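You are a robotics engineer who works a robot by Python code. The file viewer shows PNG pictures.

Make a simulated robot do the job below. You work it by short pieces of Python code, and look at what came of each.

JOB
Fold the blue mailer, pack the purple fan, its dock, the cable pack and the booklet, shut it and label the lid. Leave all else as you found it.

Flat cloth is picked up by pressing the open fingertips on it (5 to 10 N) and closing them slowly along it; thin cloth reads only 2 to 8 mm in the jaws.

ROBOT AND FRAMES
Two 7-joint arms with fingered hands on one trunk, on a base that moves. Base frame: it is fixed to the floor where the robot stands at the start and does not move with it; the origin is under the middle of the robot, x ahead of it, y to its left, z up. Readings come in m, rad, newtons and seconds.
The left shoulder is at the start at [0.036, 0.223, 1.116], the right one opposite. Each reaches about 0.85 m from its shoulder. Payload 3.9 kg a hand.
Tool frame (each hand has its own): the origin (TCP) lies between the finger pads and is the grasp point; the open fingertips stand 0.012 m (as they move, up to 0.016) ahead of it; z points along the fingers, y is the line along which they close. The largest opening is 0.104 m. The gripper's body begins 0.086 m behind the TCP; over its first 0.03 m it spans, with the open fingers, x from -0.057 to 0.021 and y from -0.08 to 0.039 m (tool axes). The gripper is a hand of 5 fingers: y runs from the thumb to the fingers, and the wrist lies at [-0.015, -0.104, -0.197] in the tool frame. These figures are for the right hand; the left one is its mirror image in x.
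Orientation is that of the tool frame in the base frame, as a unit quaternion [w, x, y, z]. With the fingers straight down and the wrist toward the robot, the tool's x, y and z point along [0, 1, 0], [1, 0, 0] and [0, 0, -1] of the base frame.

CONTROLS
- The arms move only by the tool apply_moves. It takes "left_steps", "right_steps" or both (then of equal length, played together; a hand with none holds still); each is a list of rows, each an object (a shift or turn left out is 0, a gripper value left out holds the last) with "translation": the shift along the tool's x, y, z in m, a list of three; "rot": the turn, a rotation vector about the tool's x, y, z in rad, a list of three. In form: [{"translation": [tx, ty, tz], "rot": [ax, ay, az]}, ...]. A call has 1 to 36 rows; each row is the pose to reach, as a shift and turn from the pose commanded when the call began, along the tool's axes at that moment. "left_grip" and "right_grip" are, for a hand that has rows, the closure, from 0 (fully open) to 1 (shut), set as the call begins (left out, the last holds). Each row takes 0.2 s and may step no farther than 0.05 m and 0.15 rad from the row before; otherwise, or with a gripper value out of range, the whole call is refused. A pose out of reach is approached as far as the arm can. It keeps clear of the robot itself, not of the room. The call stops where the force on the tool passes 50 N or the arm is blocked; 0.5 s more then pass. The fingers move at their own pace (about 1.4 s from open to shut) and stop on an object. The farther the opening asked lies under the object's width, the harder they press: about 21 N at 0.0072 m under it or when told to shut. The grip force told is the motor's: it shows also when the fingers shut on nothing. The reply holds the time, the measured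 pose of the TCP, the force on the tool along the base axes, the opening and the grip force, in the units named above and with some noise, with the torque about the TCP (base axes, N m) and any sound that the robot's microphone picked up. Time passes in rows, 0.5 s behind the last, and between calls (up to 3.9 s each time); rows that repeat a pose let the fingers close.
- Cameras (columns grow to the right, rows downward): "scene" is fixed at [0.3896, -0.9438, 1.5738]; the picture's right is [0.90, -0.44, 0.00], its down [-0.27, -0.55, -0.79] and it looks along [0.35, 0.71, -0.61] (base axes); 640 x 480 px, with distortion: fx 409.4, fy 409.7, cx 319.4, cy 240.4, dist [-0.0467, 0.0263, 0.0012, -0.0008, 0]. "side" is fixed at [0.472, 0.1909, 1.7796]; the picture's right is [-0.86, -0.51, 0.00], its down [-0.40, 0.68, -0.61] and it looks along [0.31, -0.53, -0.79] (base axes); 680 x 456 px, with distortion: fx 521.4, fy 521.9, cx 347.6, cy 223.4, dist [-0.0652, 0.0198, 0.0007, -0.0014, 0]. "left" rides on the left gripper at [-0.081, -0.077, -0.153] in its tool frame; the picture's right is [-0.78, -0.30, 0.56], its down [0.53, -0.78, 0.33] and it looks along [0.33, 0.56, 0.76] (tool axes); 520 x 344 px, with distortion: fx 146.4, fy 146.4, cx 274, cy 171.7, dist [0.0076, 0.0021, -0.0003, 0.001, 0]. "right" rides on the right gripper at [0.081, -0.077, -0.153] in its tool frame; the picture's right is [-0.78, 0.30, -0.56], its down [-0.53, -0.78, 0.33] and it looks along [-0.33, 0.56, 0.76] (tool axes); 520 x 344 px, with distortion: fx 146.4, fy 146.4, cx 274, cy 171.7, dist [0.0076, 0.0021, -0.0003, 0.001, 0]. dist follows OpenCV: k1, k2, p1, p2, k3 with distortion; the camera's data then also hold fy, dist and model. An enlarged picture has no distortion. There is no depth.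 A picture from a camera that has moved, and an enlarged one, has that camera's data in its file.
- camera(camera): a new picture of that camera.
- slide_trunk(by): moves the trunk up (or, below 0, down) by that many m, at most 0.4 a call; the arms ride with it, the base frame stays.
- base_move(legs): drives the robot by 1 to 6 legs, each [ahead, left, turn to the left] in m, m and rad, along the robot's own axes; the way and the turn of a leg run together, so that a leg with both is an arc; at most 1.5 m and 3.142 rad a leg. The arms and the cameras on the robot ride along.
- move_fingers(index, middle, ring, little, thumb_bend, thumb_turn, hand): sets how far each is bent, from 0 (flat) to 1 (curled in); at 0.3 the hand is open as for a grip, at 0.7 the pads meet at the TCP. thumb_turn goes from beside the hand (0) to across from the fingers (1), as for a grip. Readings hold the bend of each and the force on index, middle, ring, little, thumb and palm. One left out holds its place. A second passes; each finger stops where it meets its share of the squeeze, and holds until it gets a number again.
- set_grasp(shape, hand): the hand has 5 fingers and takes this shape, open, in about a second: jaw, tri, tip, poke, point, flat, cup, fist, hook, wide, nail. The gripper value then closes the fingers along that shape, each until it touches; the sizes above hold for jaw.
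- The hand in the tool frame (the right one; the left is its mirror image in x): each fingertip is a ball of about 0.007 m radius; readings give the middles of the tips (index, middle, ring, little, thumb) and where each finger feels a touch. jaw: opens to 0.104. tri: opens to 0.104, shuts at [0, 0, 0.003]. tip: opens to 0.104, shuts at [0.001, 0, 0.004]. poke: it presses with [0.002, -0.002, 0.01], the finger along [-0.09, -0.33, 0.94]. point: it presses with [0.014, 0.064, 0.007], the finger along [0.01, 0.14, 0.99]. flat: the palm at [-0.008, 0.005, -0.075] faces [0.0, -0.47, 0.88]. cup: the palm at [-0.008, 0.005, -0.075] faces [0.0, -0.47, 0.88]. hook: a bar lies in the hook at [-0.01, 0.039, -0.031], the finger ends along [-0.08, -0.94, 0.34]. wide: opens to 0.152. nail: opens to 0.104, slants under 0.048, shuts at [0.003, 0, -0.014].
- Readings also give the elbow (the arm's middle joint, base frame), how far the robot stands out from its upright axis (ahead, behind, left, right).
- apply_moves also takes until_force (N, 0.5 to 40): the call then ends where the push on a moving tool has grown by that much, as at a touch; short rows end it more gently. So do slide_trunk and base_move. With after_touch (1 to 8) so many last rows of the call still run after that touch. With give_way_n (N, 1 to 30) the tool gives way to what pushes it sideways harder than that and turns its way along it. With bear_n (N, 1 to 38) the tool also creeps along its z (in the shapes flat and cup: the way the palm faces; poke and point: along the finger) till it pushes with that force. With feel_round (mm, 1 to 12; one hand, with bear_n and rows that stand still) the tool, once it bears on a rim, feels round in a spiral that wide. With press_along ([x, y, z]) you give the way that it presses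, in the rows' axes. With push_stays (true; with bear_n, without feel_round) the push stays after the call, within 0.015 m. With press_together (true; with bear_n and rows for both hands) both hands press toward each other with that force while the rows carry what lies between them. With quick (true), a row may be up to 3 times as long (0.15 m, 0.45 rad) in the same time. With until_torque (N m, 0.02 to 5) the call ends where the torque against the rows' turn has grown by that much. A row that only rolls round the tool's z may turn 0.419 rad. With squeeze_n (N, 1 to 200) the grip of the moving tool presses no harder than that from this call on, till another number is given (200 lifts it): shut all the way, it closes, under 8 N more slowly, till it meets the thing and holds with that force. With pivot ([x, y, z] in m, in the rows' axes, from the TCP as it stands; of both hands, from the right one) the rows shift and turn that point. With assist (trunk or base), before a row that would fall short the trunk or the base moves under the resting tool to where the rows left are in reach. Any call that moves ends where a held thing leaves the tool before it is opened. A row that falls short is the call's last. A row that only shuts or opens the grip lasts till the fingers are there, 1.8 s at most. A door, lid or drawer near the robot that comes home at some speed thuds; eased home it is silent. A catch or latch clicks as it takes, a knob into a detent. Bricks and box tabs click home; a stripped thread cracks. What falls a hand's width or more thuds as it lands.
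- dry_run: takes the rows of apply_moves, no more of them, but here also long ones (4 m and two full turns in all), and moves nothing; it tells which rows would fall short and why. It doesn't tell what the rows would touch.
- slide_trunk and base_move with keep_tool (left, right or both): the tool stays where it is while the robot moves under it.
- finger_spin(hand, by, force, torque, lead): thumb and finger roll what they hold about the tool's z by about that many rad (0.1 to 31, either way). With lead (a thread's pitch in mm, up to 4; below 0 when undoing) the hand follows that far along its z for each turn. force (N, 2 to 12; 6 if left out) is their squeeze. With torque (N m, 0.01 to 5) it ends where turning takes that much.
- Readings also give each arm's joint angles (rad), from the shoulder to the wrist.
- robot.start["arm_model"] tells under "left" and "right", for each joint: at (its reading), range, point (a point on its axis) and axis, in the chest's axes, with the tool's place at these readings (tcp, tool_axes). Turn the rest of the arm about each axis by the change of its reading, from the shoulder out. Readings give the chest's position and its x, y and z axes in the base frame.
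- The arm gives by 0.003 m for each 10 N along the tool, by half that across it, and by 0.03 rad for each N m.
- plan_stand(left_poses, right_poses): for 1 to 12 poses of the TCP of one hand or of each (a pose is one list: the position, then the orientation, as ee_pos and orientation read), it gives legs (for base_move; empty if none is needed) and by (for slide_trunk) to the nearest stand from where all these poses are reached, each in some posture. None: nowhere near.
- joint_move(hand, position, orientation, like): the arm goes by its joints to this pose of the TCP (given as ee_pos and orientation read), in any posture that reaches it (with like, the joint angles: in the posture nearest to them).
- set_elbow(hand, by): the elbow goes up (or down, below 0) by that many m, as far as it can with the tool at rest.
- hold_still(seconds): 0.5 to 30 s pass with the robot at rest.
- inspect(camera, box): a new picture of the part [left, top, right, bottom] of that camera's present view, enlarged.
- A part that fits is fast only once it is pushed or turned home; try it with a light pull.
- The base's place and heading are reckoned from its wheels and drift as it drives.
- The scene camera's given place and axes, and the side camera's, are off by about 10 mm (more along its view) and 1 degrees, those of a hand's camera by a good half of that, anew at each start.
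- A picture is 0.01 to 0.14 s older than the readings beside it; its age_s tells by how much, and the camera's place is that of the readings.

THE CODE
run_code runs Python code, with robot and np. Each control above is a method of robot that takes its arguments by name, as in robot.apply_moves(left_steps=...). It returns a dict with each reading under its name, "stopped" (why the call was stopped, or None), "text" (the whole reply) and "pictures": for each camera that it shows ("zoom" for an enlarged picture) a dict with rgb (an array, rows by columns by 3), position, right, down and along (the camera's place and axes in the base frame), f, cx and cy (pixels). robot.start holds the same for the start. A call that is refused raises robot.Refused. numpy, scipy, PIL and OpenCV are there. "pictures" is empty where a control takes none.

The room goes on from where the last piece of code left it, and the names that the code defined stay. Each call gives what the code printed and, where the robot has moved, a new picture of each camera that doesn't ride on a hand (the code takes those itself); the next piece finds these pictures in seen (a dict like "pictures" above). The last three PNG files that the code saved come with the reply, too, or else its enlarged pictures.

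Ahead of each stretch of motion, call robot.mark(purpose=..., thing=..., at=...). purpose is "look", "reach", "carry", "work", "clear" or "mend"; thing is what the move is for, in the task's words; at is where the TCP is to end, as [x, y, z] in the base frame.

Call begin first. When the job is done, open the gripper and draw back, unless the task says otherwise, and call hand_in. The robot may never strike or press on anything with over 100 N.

Request:
begin()

```text
The code runs in /workdir/runs/start0.
t: 0.0
left_ee_pos: [0.5011, -0.0694, 0.949]
left_orientation: [-0.001, 0.708, 0.706, 0.0]
left_force: [-0.5, 0.5, 0.3]
left_ft_torque: [0.0, 0.01, -0.01]
left_gripper_width: 0.1035
left_grasp_force: 0.0
left_shape: jaw
left_bend: [0.3, 0.3, 0.3, 0.3, 0.3, 0.97]
left_finger forces: [0.1, 0.1, 0.0, 0.1, 0.1, 0.1]
left_fingertips: [[-0.0061, 0.0591, 0.0025], [0.0116, 0.0588, 0.004], [0.0283, 0.0604, -0.0004], [0.043, 0.0566, -0.0187], [-0.0005, -0.0589, 0.0024]]
left_joint angles: [1.049, -0.171, -0.77, 1.662, 0.11, -2.002, 0.827]
left_elbow: [0.3056, 0.1577, 0.9443]
right_ee_pos: [0.3893, -0.4318, 0.9259]
right_orientation: [-0.001, 0.707, 0.707, 0.0]
right_force: [0.3, 0.1, -0.6]
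right_ft_torque: [0.0, 0.04, 0.01]
right_gripper_width: 0.1038
right_grasp_force: 0.0
right_shape: jaw
right_bend: [0.3, 0.3, 0.3, 0.3, 0.3, 0.97]
right_finger forces: [0.0, 0.1, 0.0, 0.0, 0.0, 0.0]
right_fingertips: [[0.0058, 0.058, 0.0026], [-0.0112, 0.0593, 0.0043], [-0.0278, 0.0591, 0.0003], [-0.0425, 0.0568, -0.019], [-0.0007, -0.0589, 0.0019]]
right_joint angles: [0.194, 2.143, -0.492, 2.161, 1.429, -0.407, 0.698]
right_elbow: [0.0335, -0.5063, 1.2905]
trunk travel left (down, up): [-0.235, 0.157]
robot x, y, heading: [0.0009, -0.0009, -0.001]
stands out: [0.577, 0.401, 0.284, 0.58]
chest position: [-0.0031, -0.0014, 1.1185]
chest axes: [[0.996, 0.0002, -0.0899], [0.0, 1.0, 0.0024], [0.0899, -0.0024, 0.9959]]
at 0 s; pictures: scene, side
```

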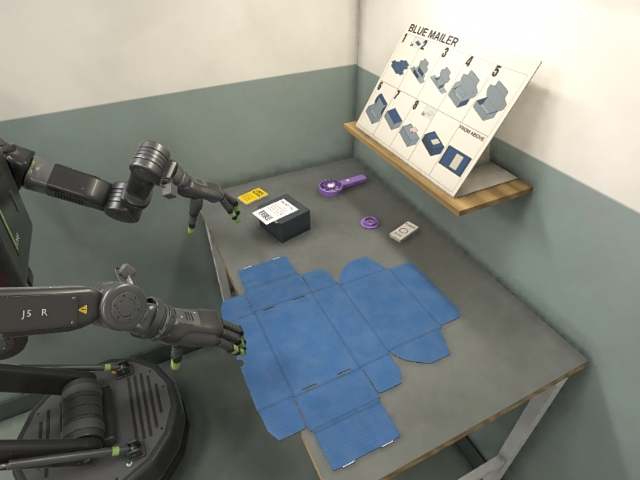

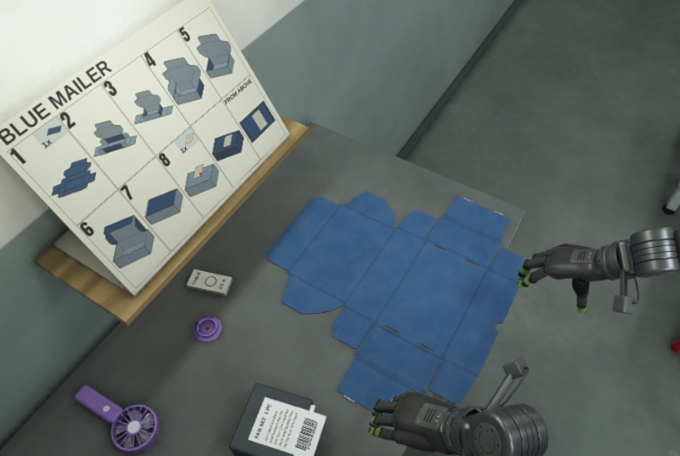

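```python
from PIL import Image
import cv2
def save(p,name):
    Image.fromarray(p['rgb'].astype(np.uint8)).save(name)
print(robot.start.keys())
print({k:(v if k!='rgb' else v.shape) for k,v in robot.start['pictures']['scene'].items()})
print(robot.start['arm_model'])
r=robot.inspect(camera='side',box=[0,0,300,300]); save(r['pictures']['zoom'],'a.png'); print(r['text'])
r=robot.inspect(camera='scene',box=[340,10,550,210]); save(r['pictures']['zoom'],'b.png')
```

```text
dict_keys(['stopped', 'text', 't', 'left_ee_pos', 'left_orientation', 'left_force', 'left_ft_torque', 'left_gripper_width', 'left_grasp_force', 'left_shape', 'left_bend', 'left_finger forces', 'left_fingertips', 'left_joint angles', 'left_elbow', 'right_ee_pos', 'right_orientation', 'right_force', 'right_ft_torque', 'right_gripper_width', 'right_grasp_force', 'right_shape', 'right_bend', 'right_finger forces', 'right_fingertips', 'right_joint angles', 'right_elbow', 'trunk travel left (down, up)', 'robot x, y, heading', 'stands out', 'chest position', 'chest axes', 'pictures', 'arm_model'])
{'position': array([ 0.3896, -0.9438,  1.5738]), 'right': array([ 0.8967, -0.4426,  0.    ]), 'down': array([-0.2719, -0.5509, -0.789 ]), 'along': array([ 0.3492,  0.7076, -0.6143]), 'f': 409.4, 'cx': 319.4, 'cy': 240.4, 'fy': 409.7, 'dist': array([-0.0467,  0.0263,  0.0012, -0.0008,  0.    ]), 'model': 'radial', 'age_s': 0.046, 'rgb': (480, 640, 3)}
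{'left': {'at': [1.04929, -0.17157, -0.76969, 1.66208, 0.10961, -2.00277, 0.82694], 'range': [[-1.15192, 2.96706], [-0.40143, 2.56563], [-2.56563, 2.56563], [0.03491, 2.51327], [-2.86234, 2.86234], [-2.00713, 2.00713], [-3.00197, 3.00197]], 'point': [[0.0392, 0.1563, 0.0002], [0.0392, 0.2258, 0.0], [0.1232, 0.2089, -0.0481], [0.3243, 0.1557, -0.1468], [0.3587, 0.0866, -0.0851], [0.3947, -0.0502, 0.0641], [0.4316, -0.0504, 0.0233]], 'axis': [[-0.0002, -1.0, 0.0024], [0.4975, 0.002, 0.8674], [-0.8547, 0.1721, 0.4898], [-0.4528, -0.7088, -0.541], [-0.1751, 0.6656, -0.7255], [-0.5456, -0.679, -0.4912], [-0.6709, 0.0027, 0.7415]], 'slides': [False, False, False, False, False, False, False], 'tcp': [0.5164, -0.0659, -0.1229], 'tool_axes': [[0.0, 1.0, -0.0037], [0.996, 0.0004, 0.0896], [0.0896, -0.0037, -0.996]]}, 'right': {'at': [0.1946, 2.14344, -0.49271, 2.16002, 1.42942, -0.40736, 0.69831], 'range': [[-1.15192, 2.96706], [-0.40143, 2.56563], [-2.56563, 2.56563], [0.03491, 2.51327], [-2.86234, 2.86234], [-2.00713, 2.00713], [-3.00197, 3.00197]], 'point': [[0.0391, -0.1508, 0.0009], [0.0391, -0.2203, 0.0011], [0.0288, -0.3028, 0.0535], [0.0235, -0.5004, 0.1715], [0.1136, -0.4927, 0.1317], [0.2865, -0.4408, 0.0334], [0.3234, -0.441, -0.0074]], 'axis': [[-0.0002, -1.0, 0.0024], [-0.981, -0.0003, -0.194], [-0.1053, -0.8391, 0.5336], [0.3205, 0.4793, 0.817], [0.8412, 0.2526, -0.4781], [0.4764, -0.7645, 0.4342], [0.671, -0.003, -0.7415]], 'slides': [False, False, False, False, False, False, False], 'tcp': [0.4082, -0.4265, -0.1537], 'tool_axes': [[0.0004, 1.0, -0.0037], [0.996, -0.0001, 0.0897], [0.0897, -0.0037, -0.996]]}}
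1.47 times; it has an f, cx and cy of its own
at 0 s; pictures: a.png, b.png
```

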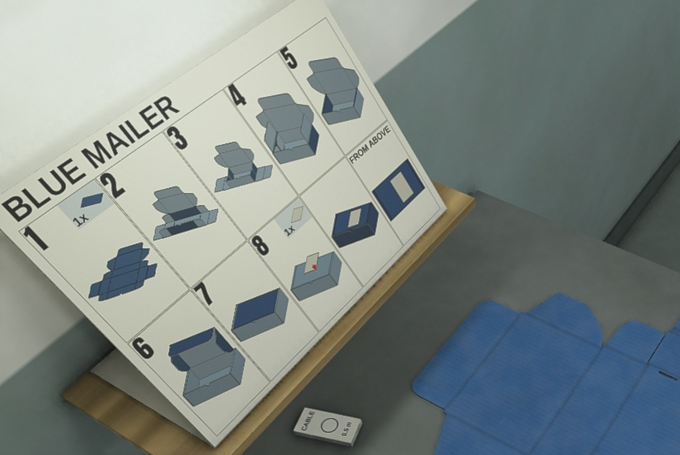

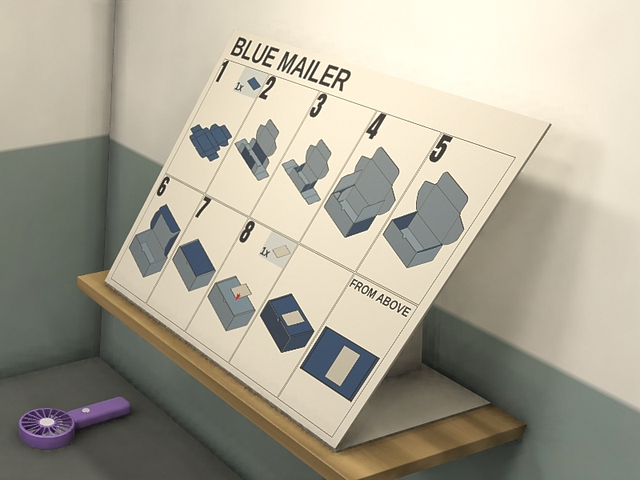

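```python
def zoom(cam,box,name=None):
    r=robot.inspect(camera=cam,box=box); p=r['pictures']['zoom']
    if name: save(p,name)
    return p
zoom('side',[25,105,155,205],'a.png')
zoom('side',[125,25,255,125],'b.png')
zoom('side',[90,170,210,280],'c.png')
```

```text
at 0 s; pictures: a.png, b.png, c.png
```

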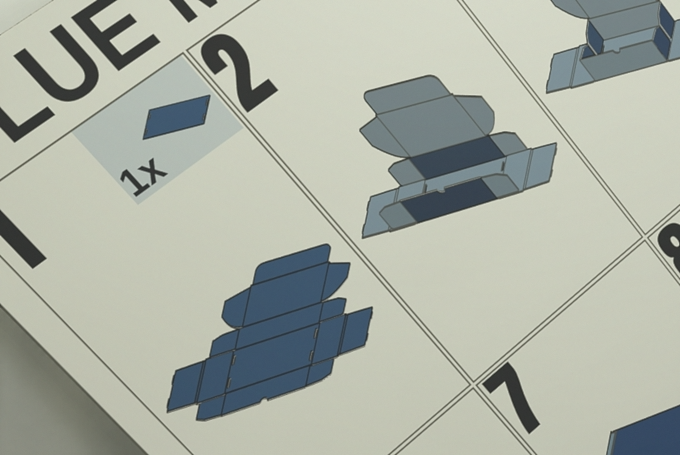

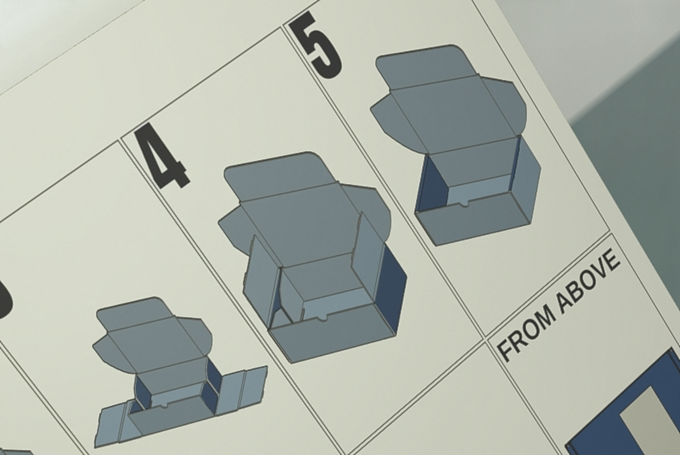

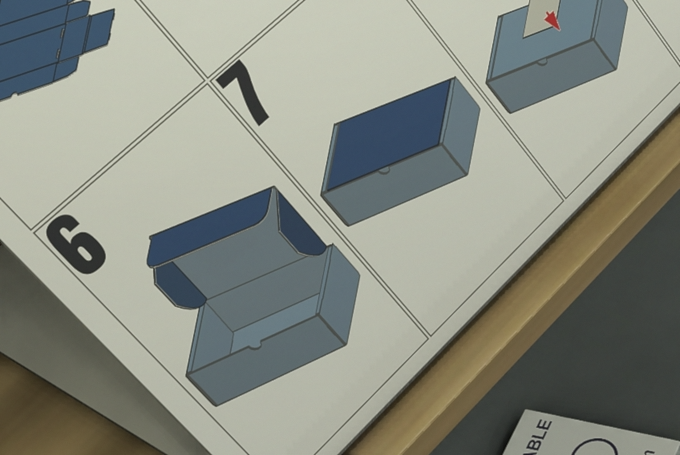

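```python
zoom('side',[170,90,290,200],'a.png')
zoom('scene',[380,35,480,105],'b.png')
zoom('scene',[425,55,525,135],'c.png')
```

```text
at 0 s; pictures: a.png, b.png, c.png
```

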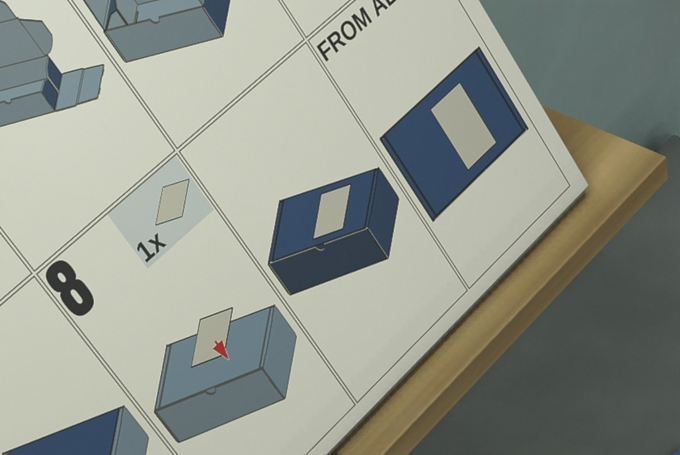

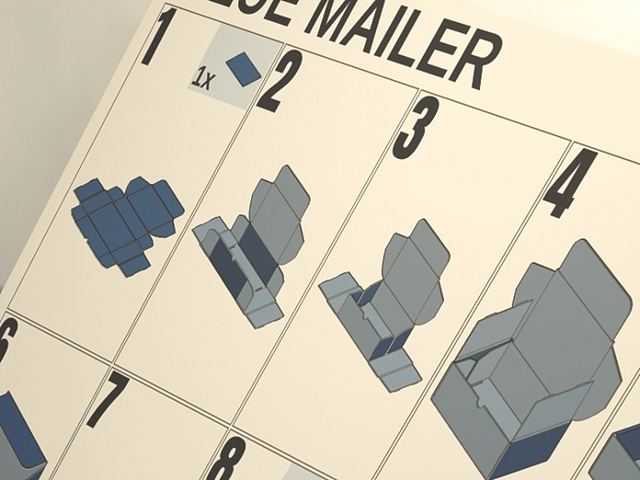

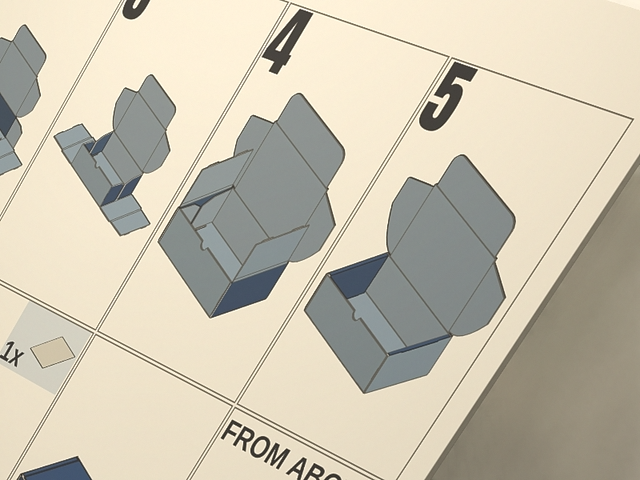

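```python
Z={}
Z['side_blank']=zoom('side',[250,175,550,425],'a.png')
Z['scene_blank']=zoom('scene',[200,240,480,480],'b.png')
Z['scene_items']=zoom('scene',[220,160,430,260],'c.png')
```

```text
at 0 s; pictures: a.png, b.png, c.png
```

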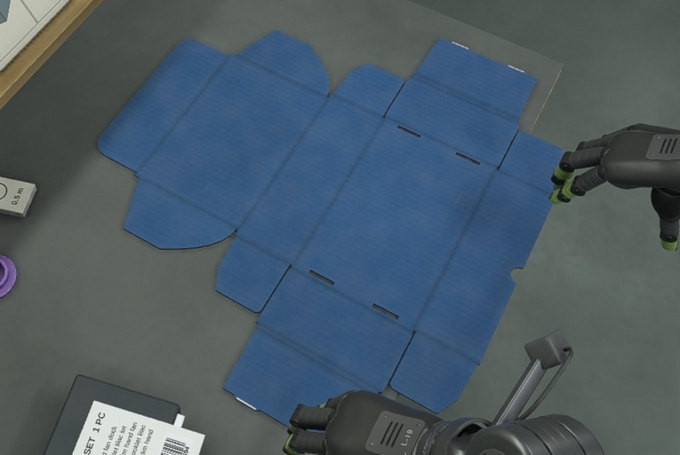

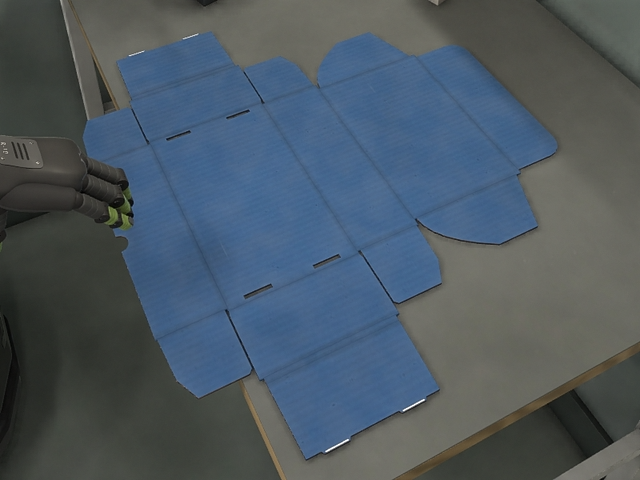

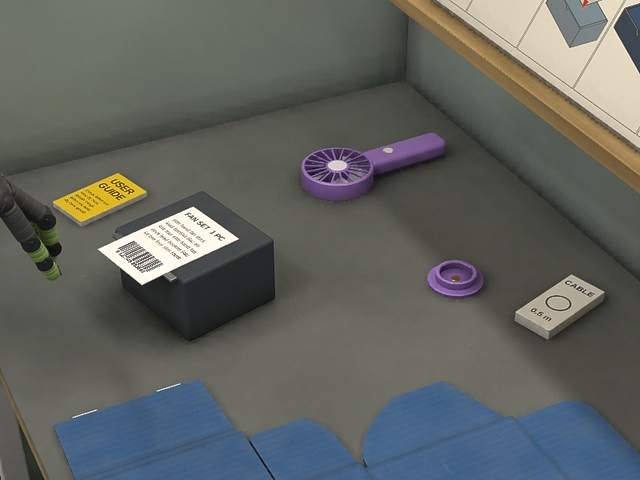

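```python
Z['side_items']=zoom('side',[60,256,360,456],'a.png')
L0=robot.camera(camera='left')['pictures']['left']; save(L0,'b.png')
R0=robot.camera(camera='right')['pictures']['right']; save(R0,'c.png')
```

```text
at 0 s; pictures: a.png, b.png, c.png
```

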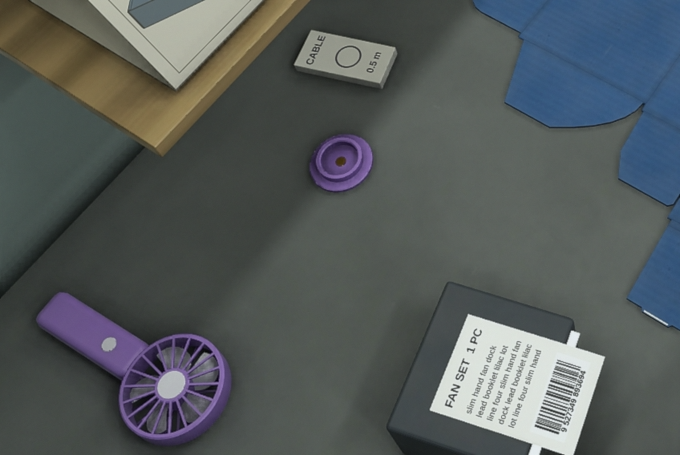

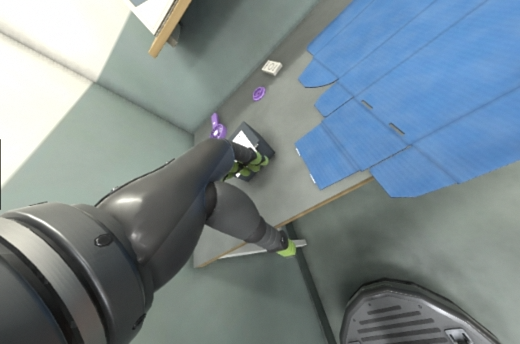

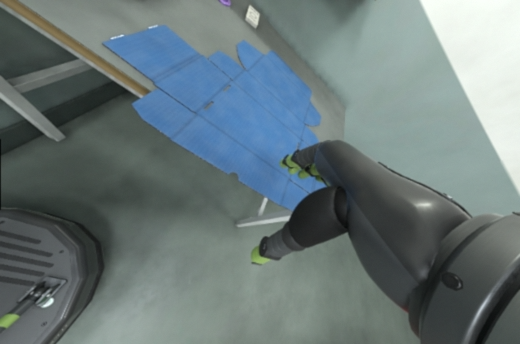

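```python
from scipy.spatial.transform import Rotation as Rot
from scipy.optimize import least_squares
from PIL import ImageDraw
np.set_printoptions(precision=4,suppress=True,linewidth=160)
def camR(p): return np.stack([p['right'],p['down'],p['along']],1)
def Kmat(p): return np.array([[p['f'],0,p['cx']],[0,p.get('fy',p['f']),p['cy']],[0,0,1.]])
def ray(p,u,v):
    d=p.get('dist',None)
    if d is None: d=np.zeros(5)
    x=cv2.undistortPoints(np.array([[[u,v]]],float),Kmat(p),np.array(d,float))[0,0]
    r=camR(p)@np.array([x[0],x[1],1.]); return np.array(p['position']),r/np.linalg.norm(r)
def proj(p,X):
    X=np.atleast_2d(X).astype(float); Xc=(X-p['position'])@camR(p)
    d=p.get('dist',None)
    if d is None: d=np.zeros(5)
    uv,_=cv2.projectPoints(Xc,np.zeros(3),np.zeros(3),Kmat(p),np.array(d,float))
    return uv[:,0]
def onz(p,u,v,z):
    o,r=ray(p,u,v); return o+r*(z-o[2])/r[2]
def tri(*obs):
    A=np.zeros((3,3));b=np.zeros(3);rs=[]
    for p,u,v in obs:
        o,r=ray(p,u,v);M=np.eye(3)-np.outer(r,r);A+=M;b+=M@o;rs.append((o,M))
    X=np.linalg.solve(A,b); return X,[round(float(np.linalg.norm(M@(X-o))),4) for o,M in rs]
for k in Z: print(k,{a:b for a,b in Z[k].items() if a!='rgb'})
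a=Z['side_blank'];b=Z['scene_blank']
pairs={'FL':((415,331),(148,143)),'BL':((290,265),(262,103)),'FR':((499,168),(226,310)),'BR':((384,117),(360,251)),
'hingeL':((237,231),(318,85)),'hingeR':((329,95),(416,218)),'lidL':((137,175),(417,56)),'lidR':((229,56),(519,172)),
'innerLB':((222,389),(213,32)),'innerRB':((439,39),(440,390)),'innerRF':((537,74),(306,459)),'notch':((516,274),(121,243))}
for k,(pa,pb) in pairs.items(): print(k,*tri((a,*pa),(b,*pb)))
```

```text
side_blank {'position': array([0.472 , 0.1909, 1.7796]), 'right': array([-0.8607, -0.509 ,  0.    ]), 'down': array([-0.4017,  0.6792, -0.6143]), 'along': array([ 0.3127, -0.5287, -0.7891]), 'f': 934.4, 'cx': 243.0, 'cy': 87.6, 'age_s': 0.081}
scene_blank {'position': array([ 0.3896, -0.9438,  1.5738]), 'right': array([ 0.8967, -0.4426,  0.    ]), 'down': array([-0.2719, -0.5509, -0.789 ]), 'along': array([ 0.3492,  0.7076, -0.6143]), 'f': 806.6, 'cx': 278.0, 'cy': 0.9, 'age_s': 0.046}
scene_items {'position': array([ 0.3896, -0.9438,  1.5738]), 'right': array([ 0.8967, -0.4426,  0.    ]), 'down': array([-0.2719, -0.5509, -0.789 ]), 'along': array([ 0.3492,  0.7076, -0.6143]), 'f': 1241.1, 'cx': 302.5, 'cy': 332.8, 'age_s': 0.046}
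side_items {'position': array([0.472 , 0.1909, 1.7796]), 'right': array([-0.8607, -0.509 ,  0.    ]), 'down': array([-0.4017,  0.6792, -0.6143]), 'along': array([ 0.3127, -0.5287, -0.7891]), 'f': 1151.7, 'cx': 651.8, 'cy': -71.8, 'age_s': 0.081}
FL [ 0.5342 -0.2614  0.8201] [0.0121, 0.0121]
BL [ 0.6894 -0.263   0.8204] [0.0127, 0.0127]
FR [ 0.5323 -0.5094  0.8161] [0.0119, 0.0119]
BR [ 0.6888 -0.5104  0.8162] [0.0139, 0.0139]
hingeL [ 0.7656 -0.2698  0.8238] [0.0156, 0.0156]
hingeR [ 0.7649 -0.504   0.8206] [0.0144, 0.0144]
lidL [ 0.9145 -0.2785  0.82  ] [0.0186, 0.0186]
lidR [ 0.9143 -0.5004  0.8149] [0.0153, 0.0153]
innerLB [ 0.6844 -0.1021  0.8205] [0.0156, 0.0156]
innerRB [ 0.6809 -0.6728  0.8111] [0.0131, 0.0131]
innerRF [ 0.5405 -0.6732  0.8177] [0.0097, 0.0097]
notch [ 0.4622 -0.3833  0.8157] [0.0103, 0.0103]
at 0 s; pictures: none, as the robot has not moved
```

```python
S=robot.start
def Rq(q): return Rot.from_quat([q[1],q[2],q[3],q[0]]).as_matrix()
def qR(R):
    q=Rot.from_matrix(R).as_quat(); q=np.array([q[3],q[0],q[1],q[2]]); return q if q[0]>=0 else -q
def tips(r,h): return np.array(r[h+'_ee_pos'])+np.array(r[h+'_fingertips'])@Rq(r[h+'_orientation']).T
def mark(p,X,name,col=(255,0,0),rad=3,labels=True):
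    im=Image.fromarray(p['rgb'].astype(np.uint8)); d=ImageDraw.Draw(im)
    for i,(u,v) in enumerate(proj(p,X)):
        d.ellipse([u-rad,v-rad,u+rad,v+rad],outline=col)
        if labels: d.text((u+4,v+2),str(i),fill=col)
    im.save(name)
TL=tips(S,'left');TR=tips(S,'right');print(TL,TR)
Z['sc_L']=zoom('scene',[165,175,265,250]); mark(Z['sc_L'],TL,'a.png')
Z['sc_R']=zoom('scene',[160,305,260,380]); mark(Z['sc_R'],TR,'b.png')
Z['sd_R']=zoom('side',[500,245,615,322]); mark(Z['sd_R'],TR,'c.png')
```

```text
[[ 0.5602 -0.0757  0.9464]
 [ 0.5599 -0.058   0.9449]
 [ 0.5616 -0.0413  0.9494]
 [ 0.5578 -0.0266  0.9677]
 [ 0.4422 -0.0697  0.9467]] [[ 0.4473 -0.426   0.9232]
 [ 0.4486 -0.443   0.9215]
 [ 0.4484 -0.4596  0.9255]
 [ 0.4461 -0.4743  0.9448]
 [ 0.3304 -0.4325  0.9241]]
at 0 s; pictures: a.png, b.png, c.png
```

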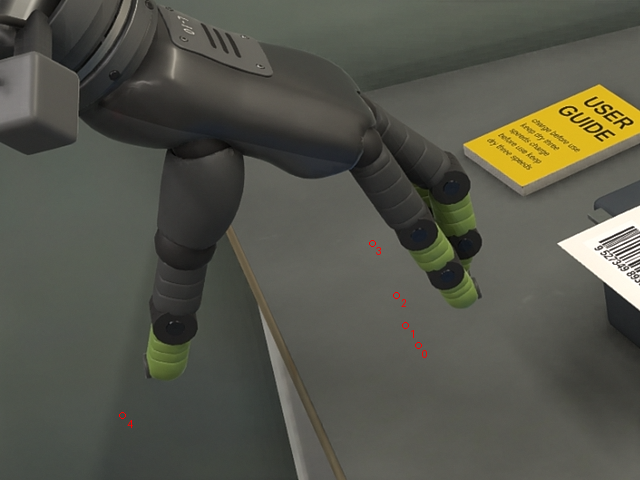

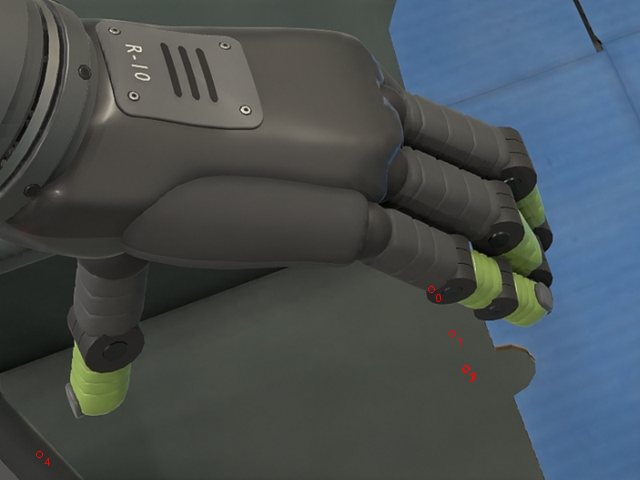

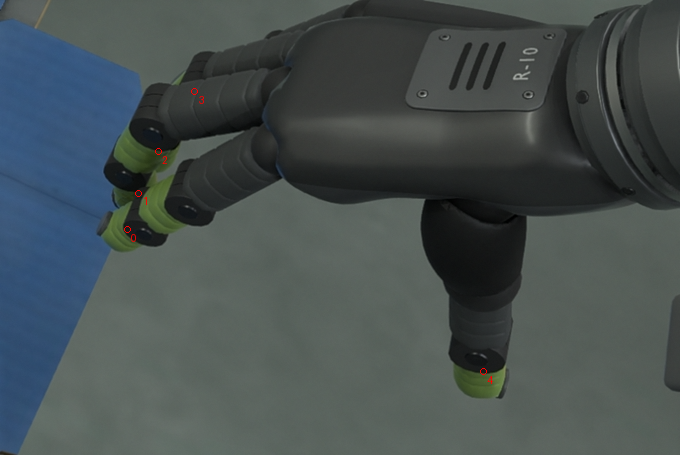

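```python
Z['sd_L']=zoom('side',[340,379,455,456]); mark(Z['sd_L'],TL,'a.png')
Z['L_blank']=zoom('left',[280,0,520,210],'b.png')
Z['R_blank']=zoom('right',[95,10,345,220],'c.png')
```

```text
at 0 s; pictures: a.png, b.png, c.png
```

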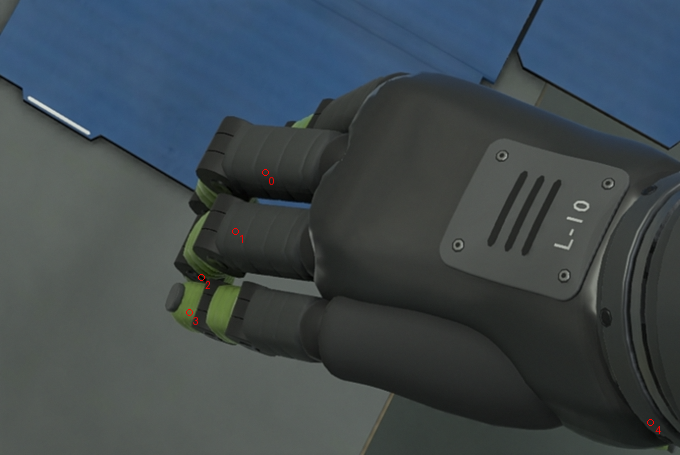

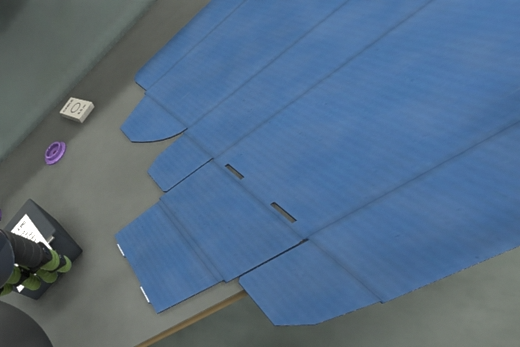

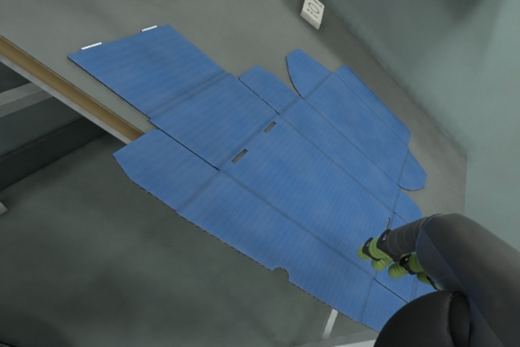

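```python
Z['sc1']=zoom('scene',[215,245,365,340],'a.png')
Z['sc2']=zoom('scene',[245,345,425,480],'b.png')
Z['sc3']=zoom('scene',[325,245,475,380],'c.png')
```

```text
at 0 s; pictures: a.png, b.png, c.png
```

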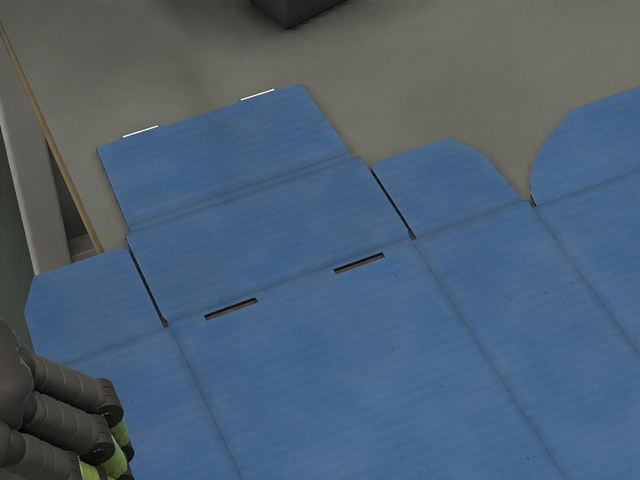

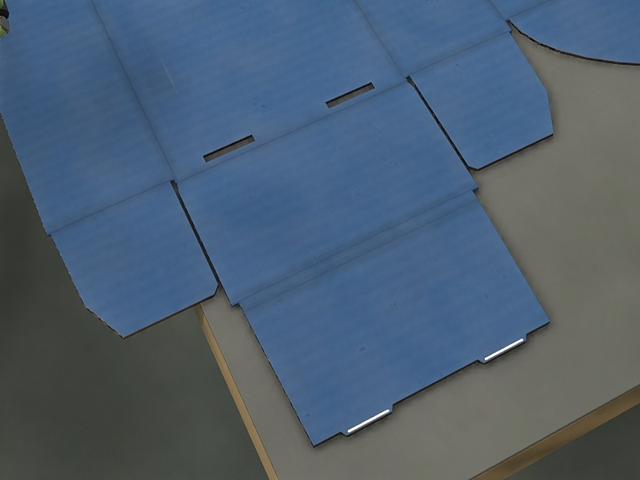

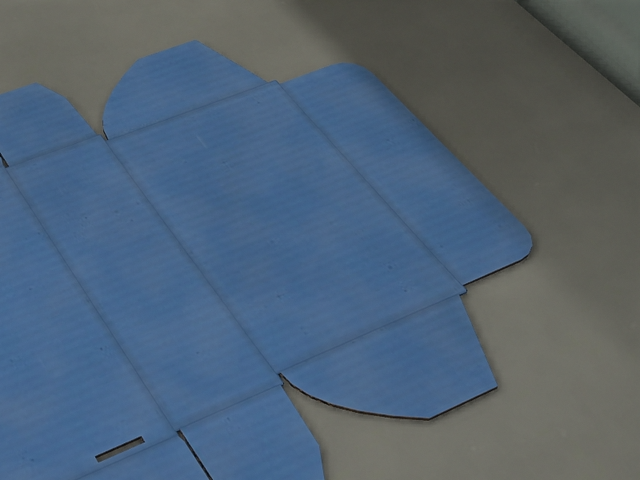

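```python
Z['sd1']=zoom('side',[320,295,500,415],'a.png')
Z['sd2']=zoom('side',[385,185,535,290],'b.png')
Z['sd3']=zoom('side',[250,185,430,320],'c.png')
```

```text
at 0 s; pictures: a.png, b.png, c.png
```

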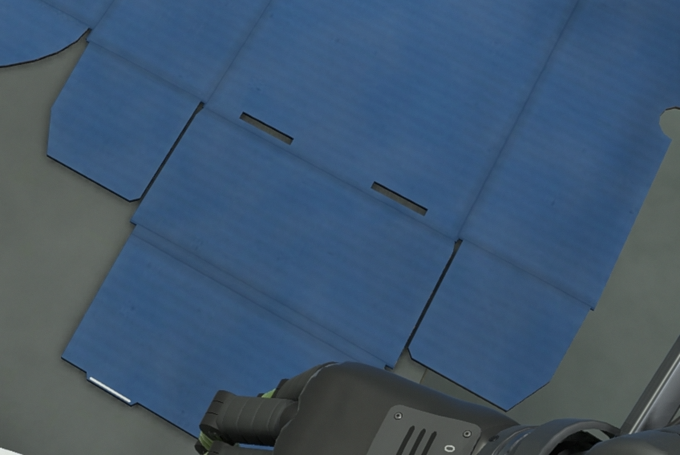

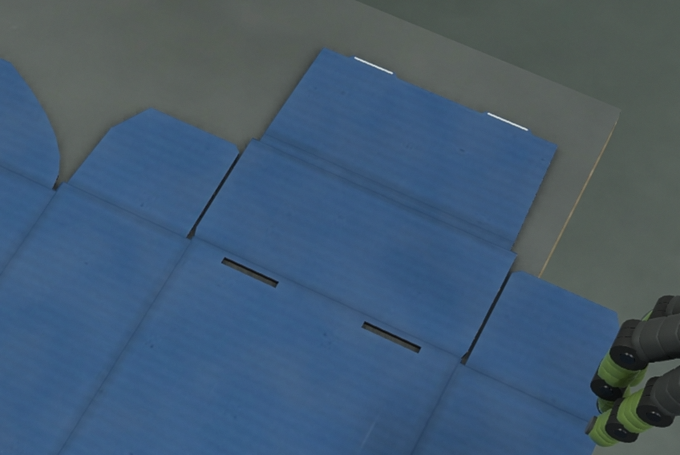

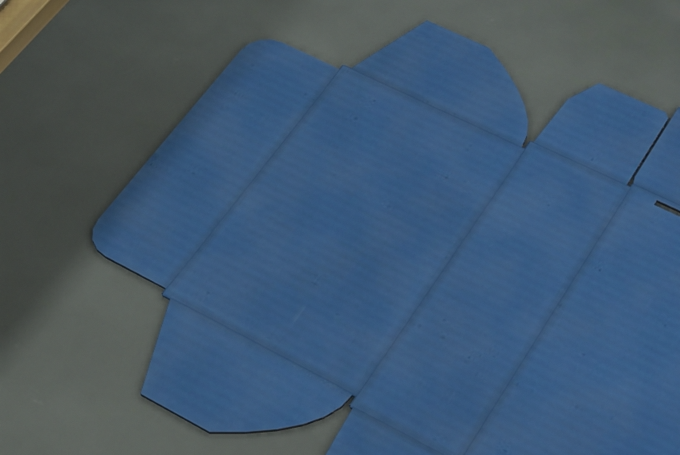

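```python
Z['L_tips']=zoom('left',[215,135,335,270]); mark(Z['L_tips'],TL,'a.png')
Z['R_tips']=zoom('right',[225,140,345,275]); mark(Z['R_tips'],TR,'b.png')
Z['R_b2']=zoom('right',[100,15,260,125],'c.png')
```

```text
at 0 s; pictures: a.png, b.png, c.png
```

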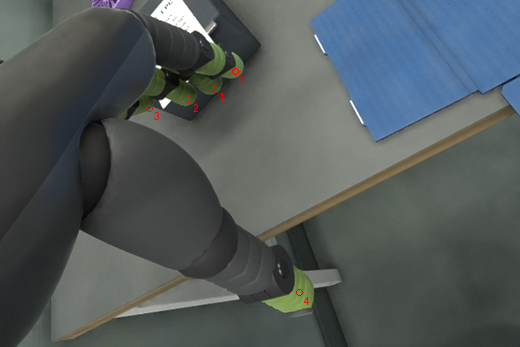

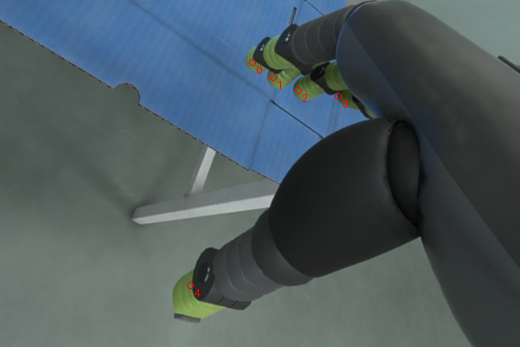

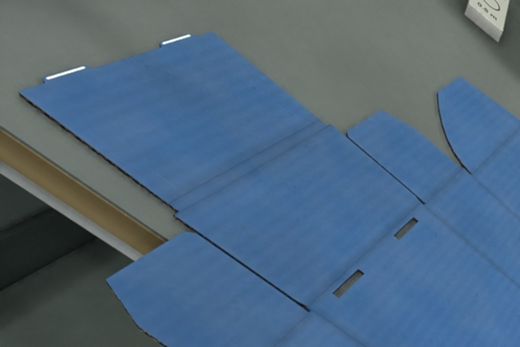

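```python
OBS={
'slotLF':[('sc1',231,308.5),('sd1',399.5,198.5),('L_blank',284,212),('R_b2',349,284)],
'slotLB':[('sc1',359,263),('sd1',267,128),('L_blank',234.5,171),('R_b2',406,228)],
'slotRF':[('sc2',228.5,148),('sd2',391,337)],
'slotRB':[('sc2',350,95),('sd2',250,272.5)],
'tabLF':[('sc1',140,131.5),('L_blank',144,294.5),('R_b2',66,73.5)],
'tabLB':[('sc1',257.5,95),('sd1',109.5,390),('L_blank',121,250),('R_b2',176,40)],
'tabRF':[('sc2',368.5,421.5),('sd2',507.5,121.5)],
'tabRB':[('sc2',503.5,350),('sd2',373.5,65.5)],
'FL':[('sc1',166,326),('sd1',459,240),('L_blank',307,240),('R_b2',308,310)],
'BL':[('sc1',414,238),('sd1',202,103),('L_blank',213,158),('R_b2',425,204)],
'FR':[('sc2',174,181),('sd2',463,364)],
'BR':[('sc2',409,77),('sd2',190,238)],
'innerLF':[('sc1',97,148),('L_blank',158,312),('R_b2',19,92)],
'innerLB':[('sc1',302,84),('sd1',62,357),('L_blank',116,236),('R_b2',212,32)],
'innerRF':[('sc2',313,445),('sd2',557,146)],
'innerRB':[('sc2',549,321),('sd2',322,49)],
'lidL':[('sc3',276,81),('sd3',163,294)],
'lidR':[('sc3',465,291),('sd3',342,66)],
'hingeL':[('sc3',106,139),('sd3',353,396)],
'hingeR':[('sc3',281,374),('sd3',526,148)],
'wingL':[('sc3',196,40),('sd3',141,394),('R_b2',460,77),('L_blank',121,128)],
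'wingR':[('sc3',497,387),('sd3',426,20)],
}
KN=[('sc_L',TL[0],459,291),('sc_L',TL[4],165,360),('sc_R',TR[4],100,392),('sc_R',TR[3],527,305),('sd_R',TR[0],122,231),('sd_R',TR[4],479,379),('sd_L',TL[3],190,305),
('L_tips',TL[4],292,296),('L_tips',TL[0],231,66),('R_tips',TR[4],195,299),('R_tips',TR[0],257,59)]
def camof(k): return 'scene' if k.startswith('sc') else 'side' if k.startswith('s') else 'left' if k.startswith('L') else 'right'
CAMS=['scene','side','left','right']
def corr(p,c):  # c: rotvec (camera axes), shift (camera axes)
    R=camR(p); R2=R@Rot.from_rotvec(c[:3]).as_matrix(); q=dict(p)
    q['position']=np.array(p['position'])+R@c[3:]; q['right'],q['down'],q['along']=R2.T; return q
names=list(OBS)
def res(x):
    C={c:x[6*i:6*i+6] for i,c in enumerate(CAMS)}; z0=x[24]; P=x[25:].reshape(-1,2); out=[]
    Q={k:corr(Z[k],C[camof(k)]) for k in Z}
    for n,xy in zip(names,P):
        for k,u,v in OBS[n]: out+=list((proj(Q[k],[*xy,z0])[0]-[u,v])/1.3)
    for k,X,u,v in KN:
        d=np.linalg.norm(X-Q[k]['position']); out+=list((proj(Q[k],X)[0]-[u,v])/(0.0018*Q[k]['f']/d))
    for c in CAMS:
        s=1 if c[0]=='s' else 0.55
        out+=list(C[c][:3]/(0.014*s))+list(C[c][3:]/(np.array([.008,.008,.015])*s))
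    return np.array(out)
x0=np.r_[np.zeros(24),0.82,np.array([onz(Z[OBS[n][0][0]],*OBS[n][0][1:],0.82)[:2] for n in names]).ravel()]
sol=least_squares(res,x0,loss='soft_l1'); x=sol.x
CAL={c:x[6*i:6*i+6] for i,c in enumerate(CAMS)};print(CAL);z0=x[24];print('z0',z0,'rms',np.sqrt(np.mean(sol.fun**2)))
cov=np.linalg.inv(sol.jac.T@sol.jac);print('sd',np.sqrt(np.diag(cov))[24:29])
PT=dict(zip(names,x[25:].reshape(-1,2)))
for n in names: print(n,PT[n])
print(sol.fun[-24-22:-24])
```

```text
{'scene': array([-0.0174, -0.0091,  0.0052, -0.008 ,  0.0053,  0.0019]), 'side': array([ 0.0018, -0.0024,  0.0023,  0.0014, -0.0008, -0.0069]), 'left': array([-0.0041,  0.0009,  0.0008,  0.0029,  0.0014,  0.0037]), 'right': array([ 0.0032,  0.0019,  0.0045, -0.0023,  0.0001,  0.0074])}
z0 0.8028478812176033 rms 0.4642930856297357
sd [0.0016 0.0011 0.0011 0.0014 0.0012]
slotLF [ 0.5619 -0.2723]
slotLB [ 0.6431 -0.2725]
slotRF [ 0.5607 -0.5113]
slotRB [ 0.6419 -0.5119]
tabLF [ 0.5629 -0.1027]
tabLB [ 0.6441 -0.1031]
tabRF [ 0.5598 -0.6813]
tabRB [ 0.641  -0.6817]
FL [ 0.5241 -0.2669]
BL [ 0.6814 -0.2685]
FR [ 0.5227 -0.5155]
BR [ 0.6799 -0.5167]
innerLF [ 0.533  -0.1047]
innerLB [ 0.6741 -0.1054]
innerRF [ 0.5295 -0.6786]
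innerRB [ 0.6715 -0.6792]
lidL [ 0.9077 -0.2793]
lidR [ 0.9064 -0.5083]
hingeL [ 0.7595 -0.2768]
hingeR [ 0.7578 -0.5095]
wingL [ 0.8768 -0.21  ]
wingR [ 0.8752 -0.5778]
[ 0.3658 -0.1886  0.4699  0.285   0.2196 -0.2953 -0.7255  0.1265  0.5859  0.4378  0.0735 -1.0541  0.449   1.0415  0.263  -0.9854 -0.477   0.4475 -0.2362
 -0.4269  0.0094  1.0125]
at 0 s; pictures: none, as the robot has not moved
```

```python
def cz(cam,box=None,name=None):
    if box is None: p=robot.camera(camera=cam)['pictures'][cam]
    else: p=zoom(cam,box)
    if name: save(p,name)
    return corr(p,CAL[cam])
Q={k:corr(Z[k],CAL[camof(k)]) for k in Z}
def ortho(ps,xr,yr,z,s=1000,name=None,grid=0.05):
    # picture: up = +x, left = +y
    xs=np.arange(xr[1],xr[0],-1/s); ys=np.arange(yr[1],yr[0],-1/s)
    X,Y=np.meshgrid(xs,ys,indexing='ij'); P=np.stack([X.ravel(),Y.ravel(),np.full(X.size,z)],1)
    out=np.zeros((*X.shape,3),np.uint8)
    for p in (ps if isinstance(ps,list) else [ps]):
        Xc=(P-p['position'])@camR(p)
        if p.get('dist',None) is None: uv=np.stack([Xc[:,0]/Xc[:,2]*p['f']+p['cx'],Xc[:,1]/Xc[:,2]*p['f']+p['cy']],1)
        else: uv=proj(p,P)
        uv=uv.reshape(*X.shape,2).astype(np.float32); h,w=p['rgb'].shape[:2]
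        im=cv2.remap(p['rgb'].astype(np.uint8),uv[...,0],uv[...,1],cv2.INTER_CUBIC)
        m=(uv[...,0]>=0)&(uv[...,0]<w-1)&(uv[...,1]>=0)&(uv[...,1]<h-1)&(Xc[:,2].reshape(X.shape)>0); out[m]=im[m]
    im=Image.fromarray(out); d=ImageDraw.Draw(im)
    if grid:
        for gx in np.arange(np.ceil(xr[0]/grid)*grid,xr[1],grid):
            v=(xr[1]-gx)*s; d.text((0,v-5),'%.2f'%gx,fill=(255,255,0))
            for gy in np.arange(np.ceil(yr[0]/grid)*grid,yr[1],grid):
                u=(yr[1]-gy)*s; d.line([u-3,v,u+3,v],fill=(255,255,0)); d.line([u,v-3,u,v+3],fill=(255,255,0))
        for gy in np.arange(np.ceil(yr[0]/grid)*grid,yr[1],grid): d.text(((yr[1]-gy)*s-12,0),'%.2f'%gy,fill=(255,255,0))
    if name: im.save(name)
    return im
ortho([Q['scene_blank'],Q['sc3'],Q['sc1'],Q['sc2']],(0.42,1.0),(-0.74,-0.06),z0,1500,'a.png')
ortho([Q['side_blank'],Q['sd3'],Q['sd1'],Q['sd2']],(0.42,1.0),(-0.74,-0.06),z0,1500,'b.png')
sc=cz('scene');sd=cz('side')
ortho([sc,Q['scene_items']],(0.4,1.3),(-0.8,0.6),0.80,700,'c.png',0.1)
```

```text
at 0 s; pictures: a.png, b.png, c.png
```

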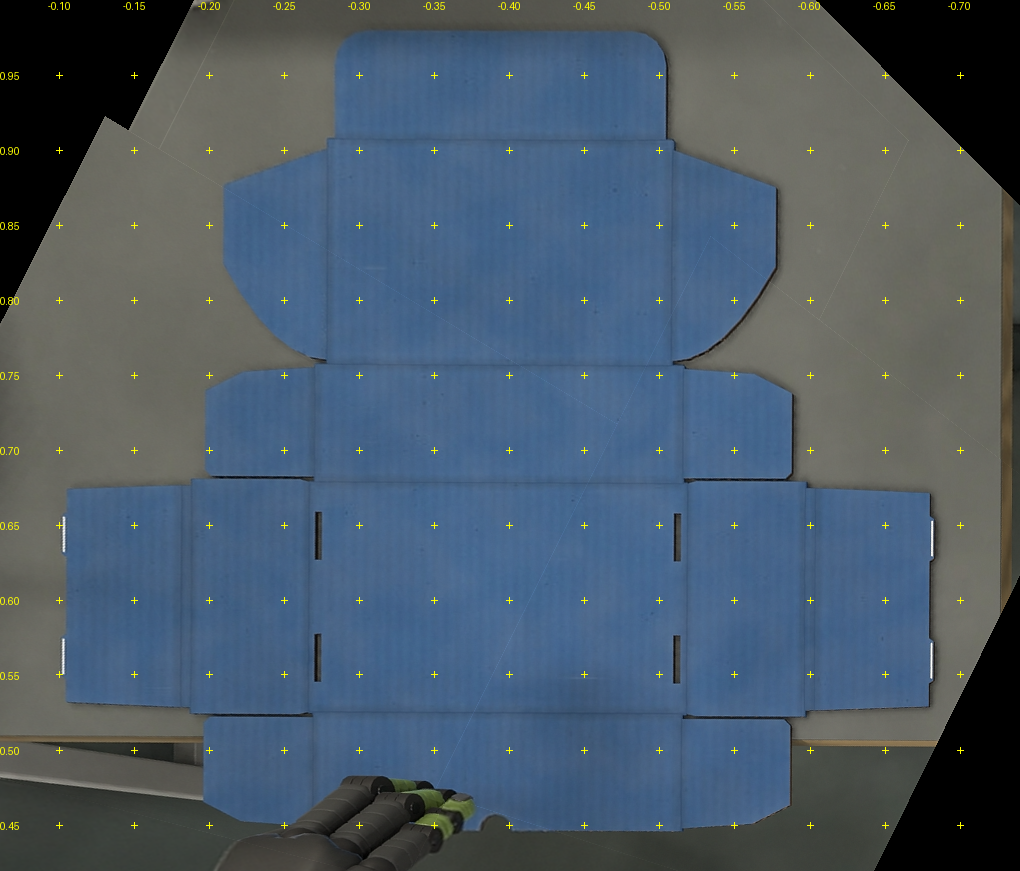

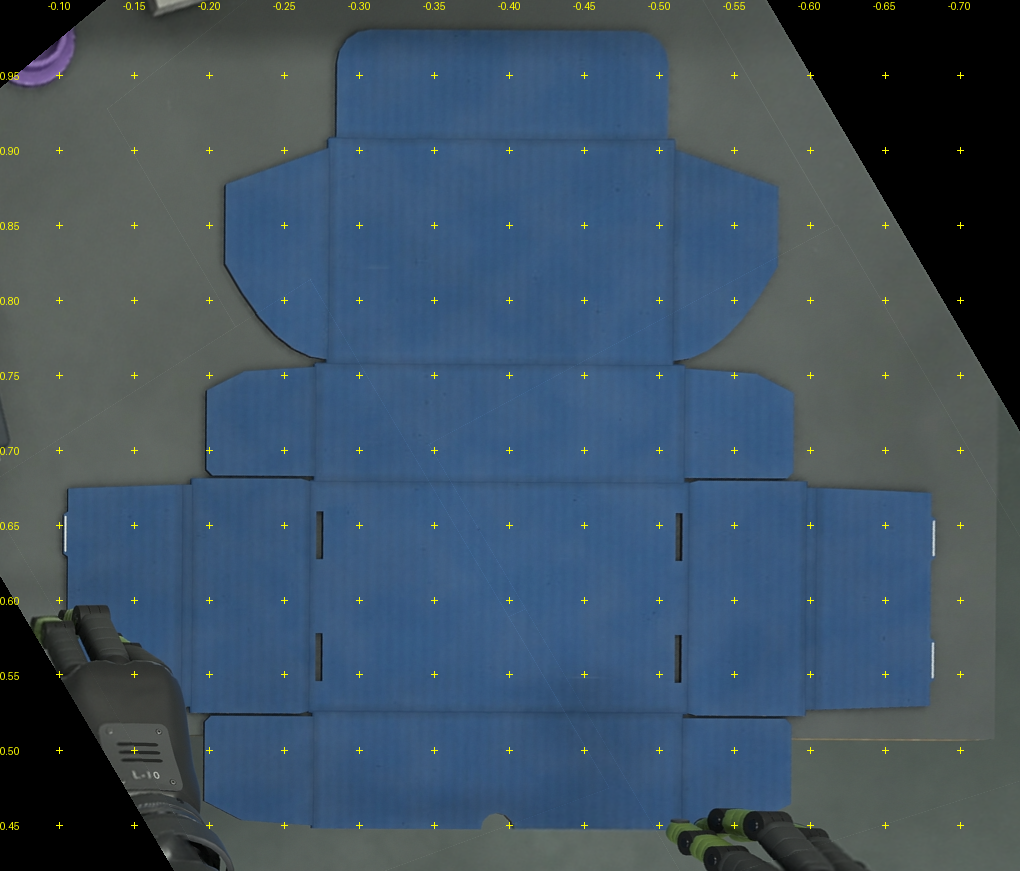

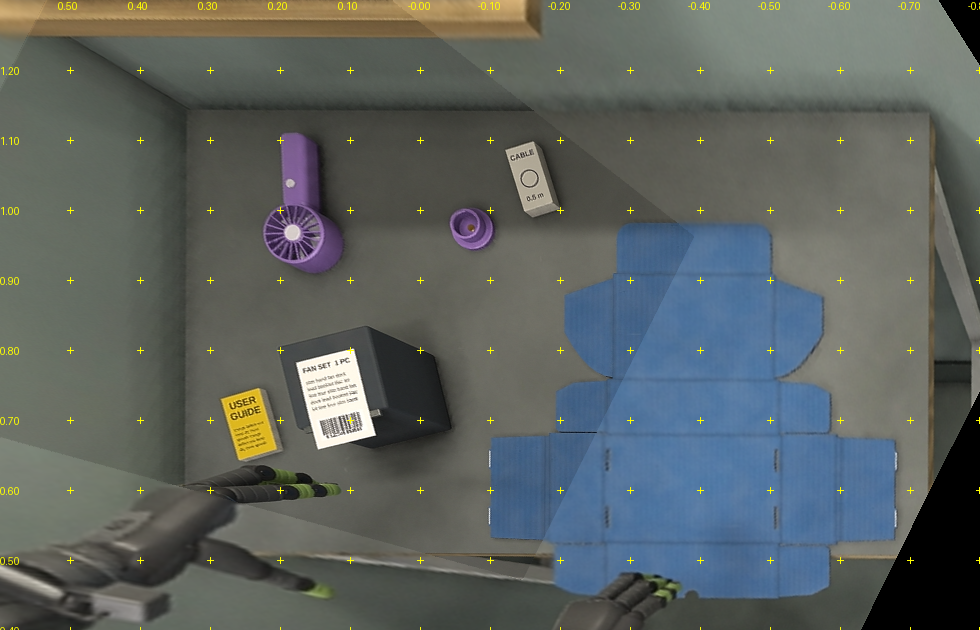

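```python
for n in names:
    X,e=tri(*[(Q[k],u,v) for k,u,v in OBS[n]]); print(n,X,e)
Q['e1']=cz('scene',[300,425,410,480],'a.png')
Q['e2']=cz('right',[95,30,160,105],'b.png')
Q['e3']=cz('scene',[375,320,470,375],'c.png')
```

```text
slotLF [ 0.5618 -0.2722  0.8031] [0.0003, 0.0001, 0.0002, 0.0003]
slotLB [ 0.643  -0.2725  0.8035] [0.0002, 0.0002, 0.0005, 0.0003]
slotRF [ 0.5607 -0.5111  0.8034] [0.0002, 0.0002]
slotRB [ 0.6418 -0.5117  0.8034] [0.0001, 0.0001]
tabLF [ 0.5635 -0.1014  0.802 ] [0.0007, 0.0006, 0.0007]
tabLB [ 0.6442 -0.1029  0.8026] [0.0001, 0.0001, 0.0002, 0.0001]
tabRF [ 0.5598 -0.6812  0.803 ] [0.0001, 0.0001]
tabRB [ 0.641  -0.6816  0.8031] [0.0001, 0.0001]
FL [ 0.5241 -0.2668  0.8023] [0.0002, 0.0003, 0.0002, 0.0001]
BL [ 0.6816 -0.2686  0.803 ] [0.0004, 0.0005, 0.0006, 0.0008]
FR [ 0.5229 -0.5154  0.8021] [0.0006, 0.0006]
BR [ 0.68   -0.5167  0.803 ] [0.0006, 0.0006]
innerLF [ 0.5328 -0.1057  0.8039] [0.0002, 0.0006, 0.0006]
innerLB [ 0.6741 -0.1055  0.8021] [0.0009, 0.0001, 0.0015, 0.0009]
innerRF [ 0.5296 -0.6785  0.8028] [0.0002, 0.0002]
innerRB [ 0.6717 -0.6792  0.802 ] [0.0002, 0.0002]
lidL [ 0.9078 -0.2793  0.8026] [0.0002, 0.0002]
lidR [ 0.9067 -0.5082  0.8023] [0.0005, 0.0005]
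hingeL [ 0.7593 -0.2767  0.8036] [0.0002, 0.0002]
hingeR [ 0.7577 -0.5096  0.8029] [0.0014, 0.0014]
wingL [ 0.8767 -0.2102  0.8026] [0.0006, 0.0001, 0.0007, 0.0009]
wingR [ 0.8752 -0.5777  0.8031] [0.0007, 0.0007]
at 0 s; pictures: a.png, b.png, c.png
```

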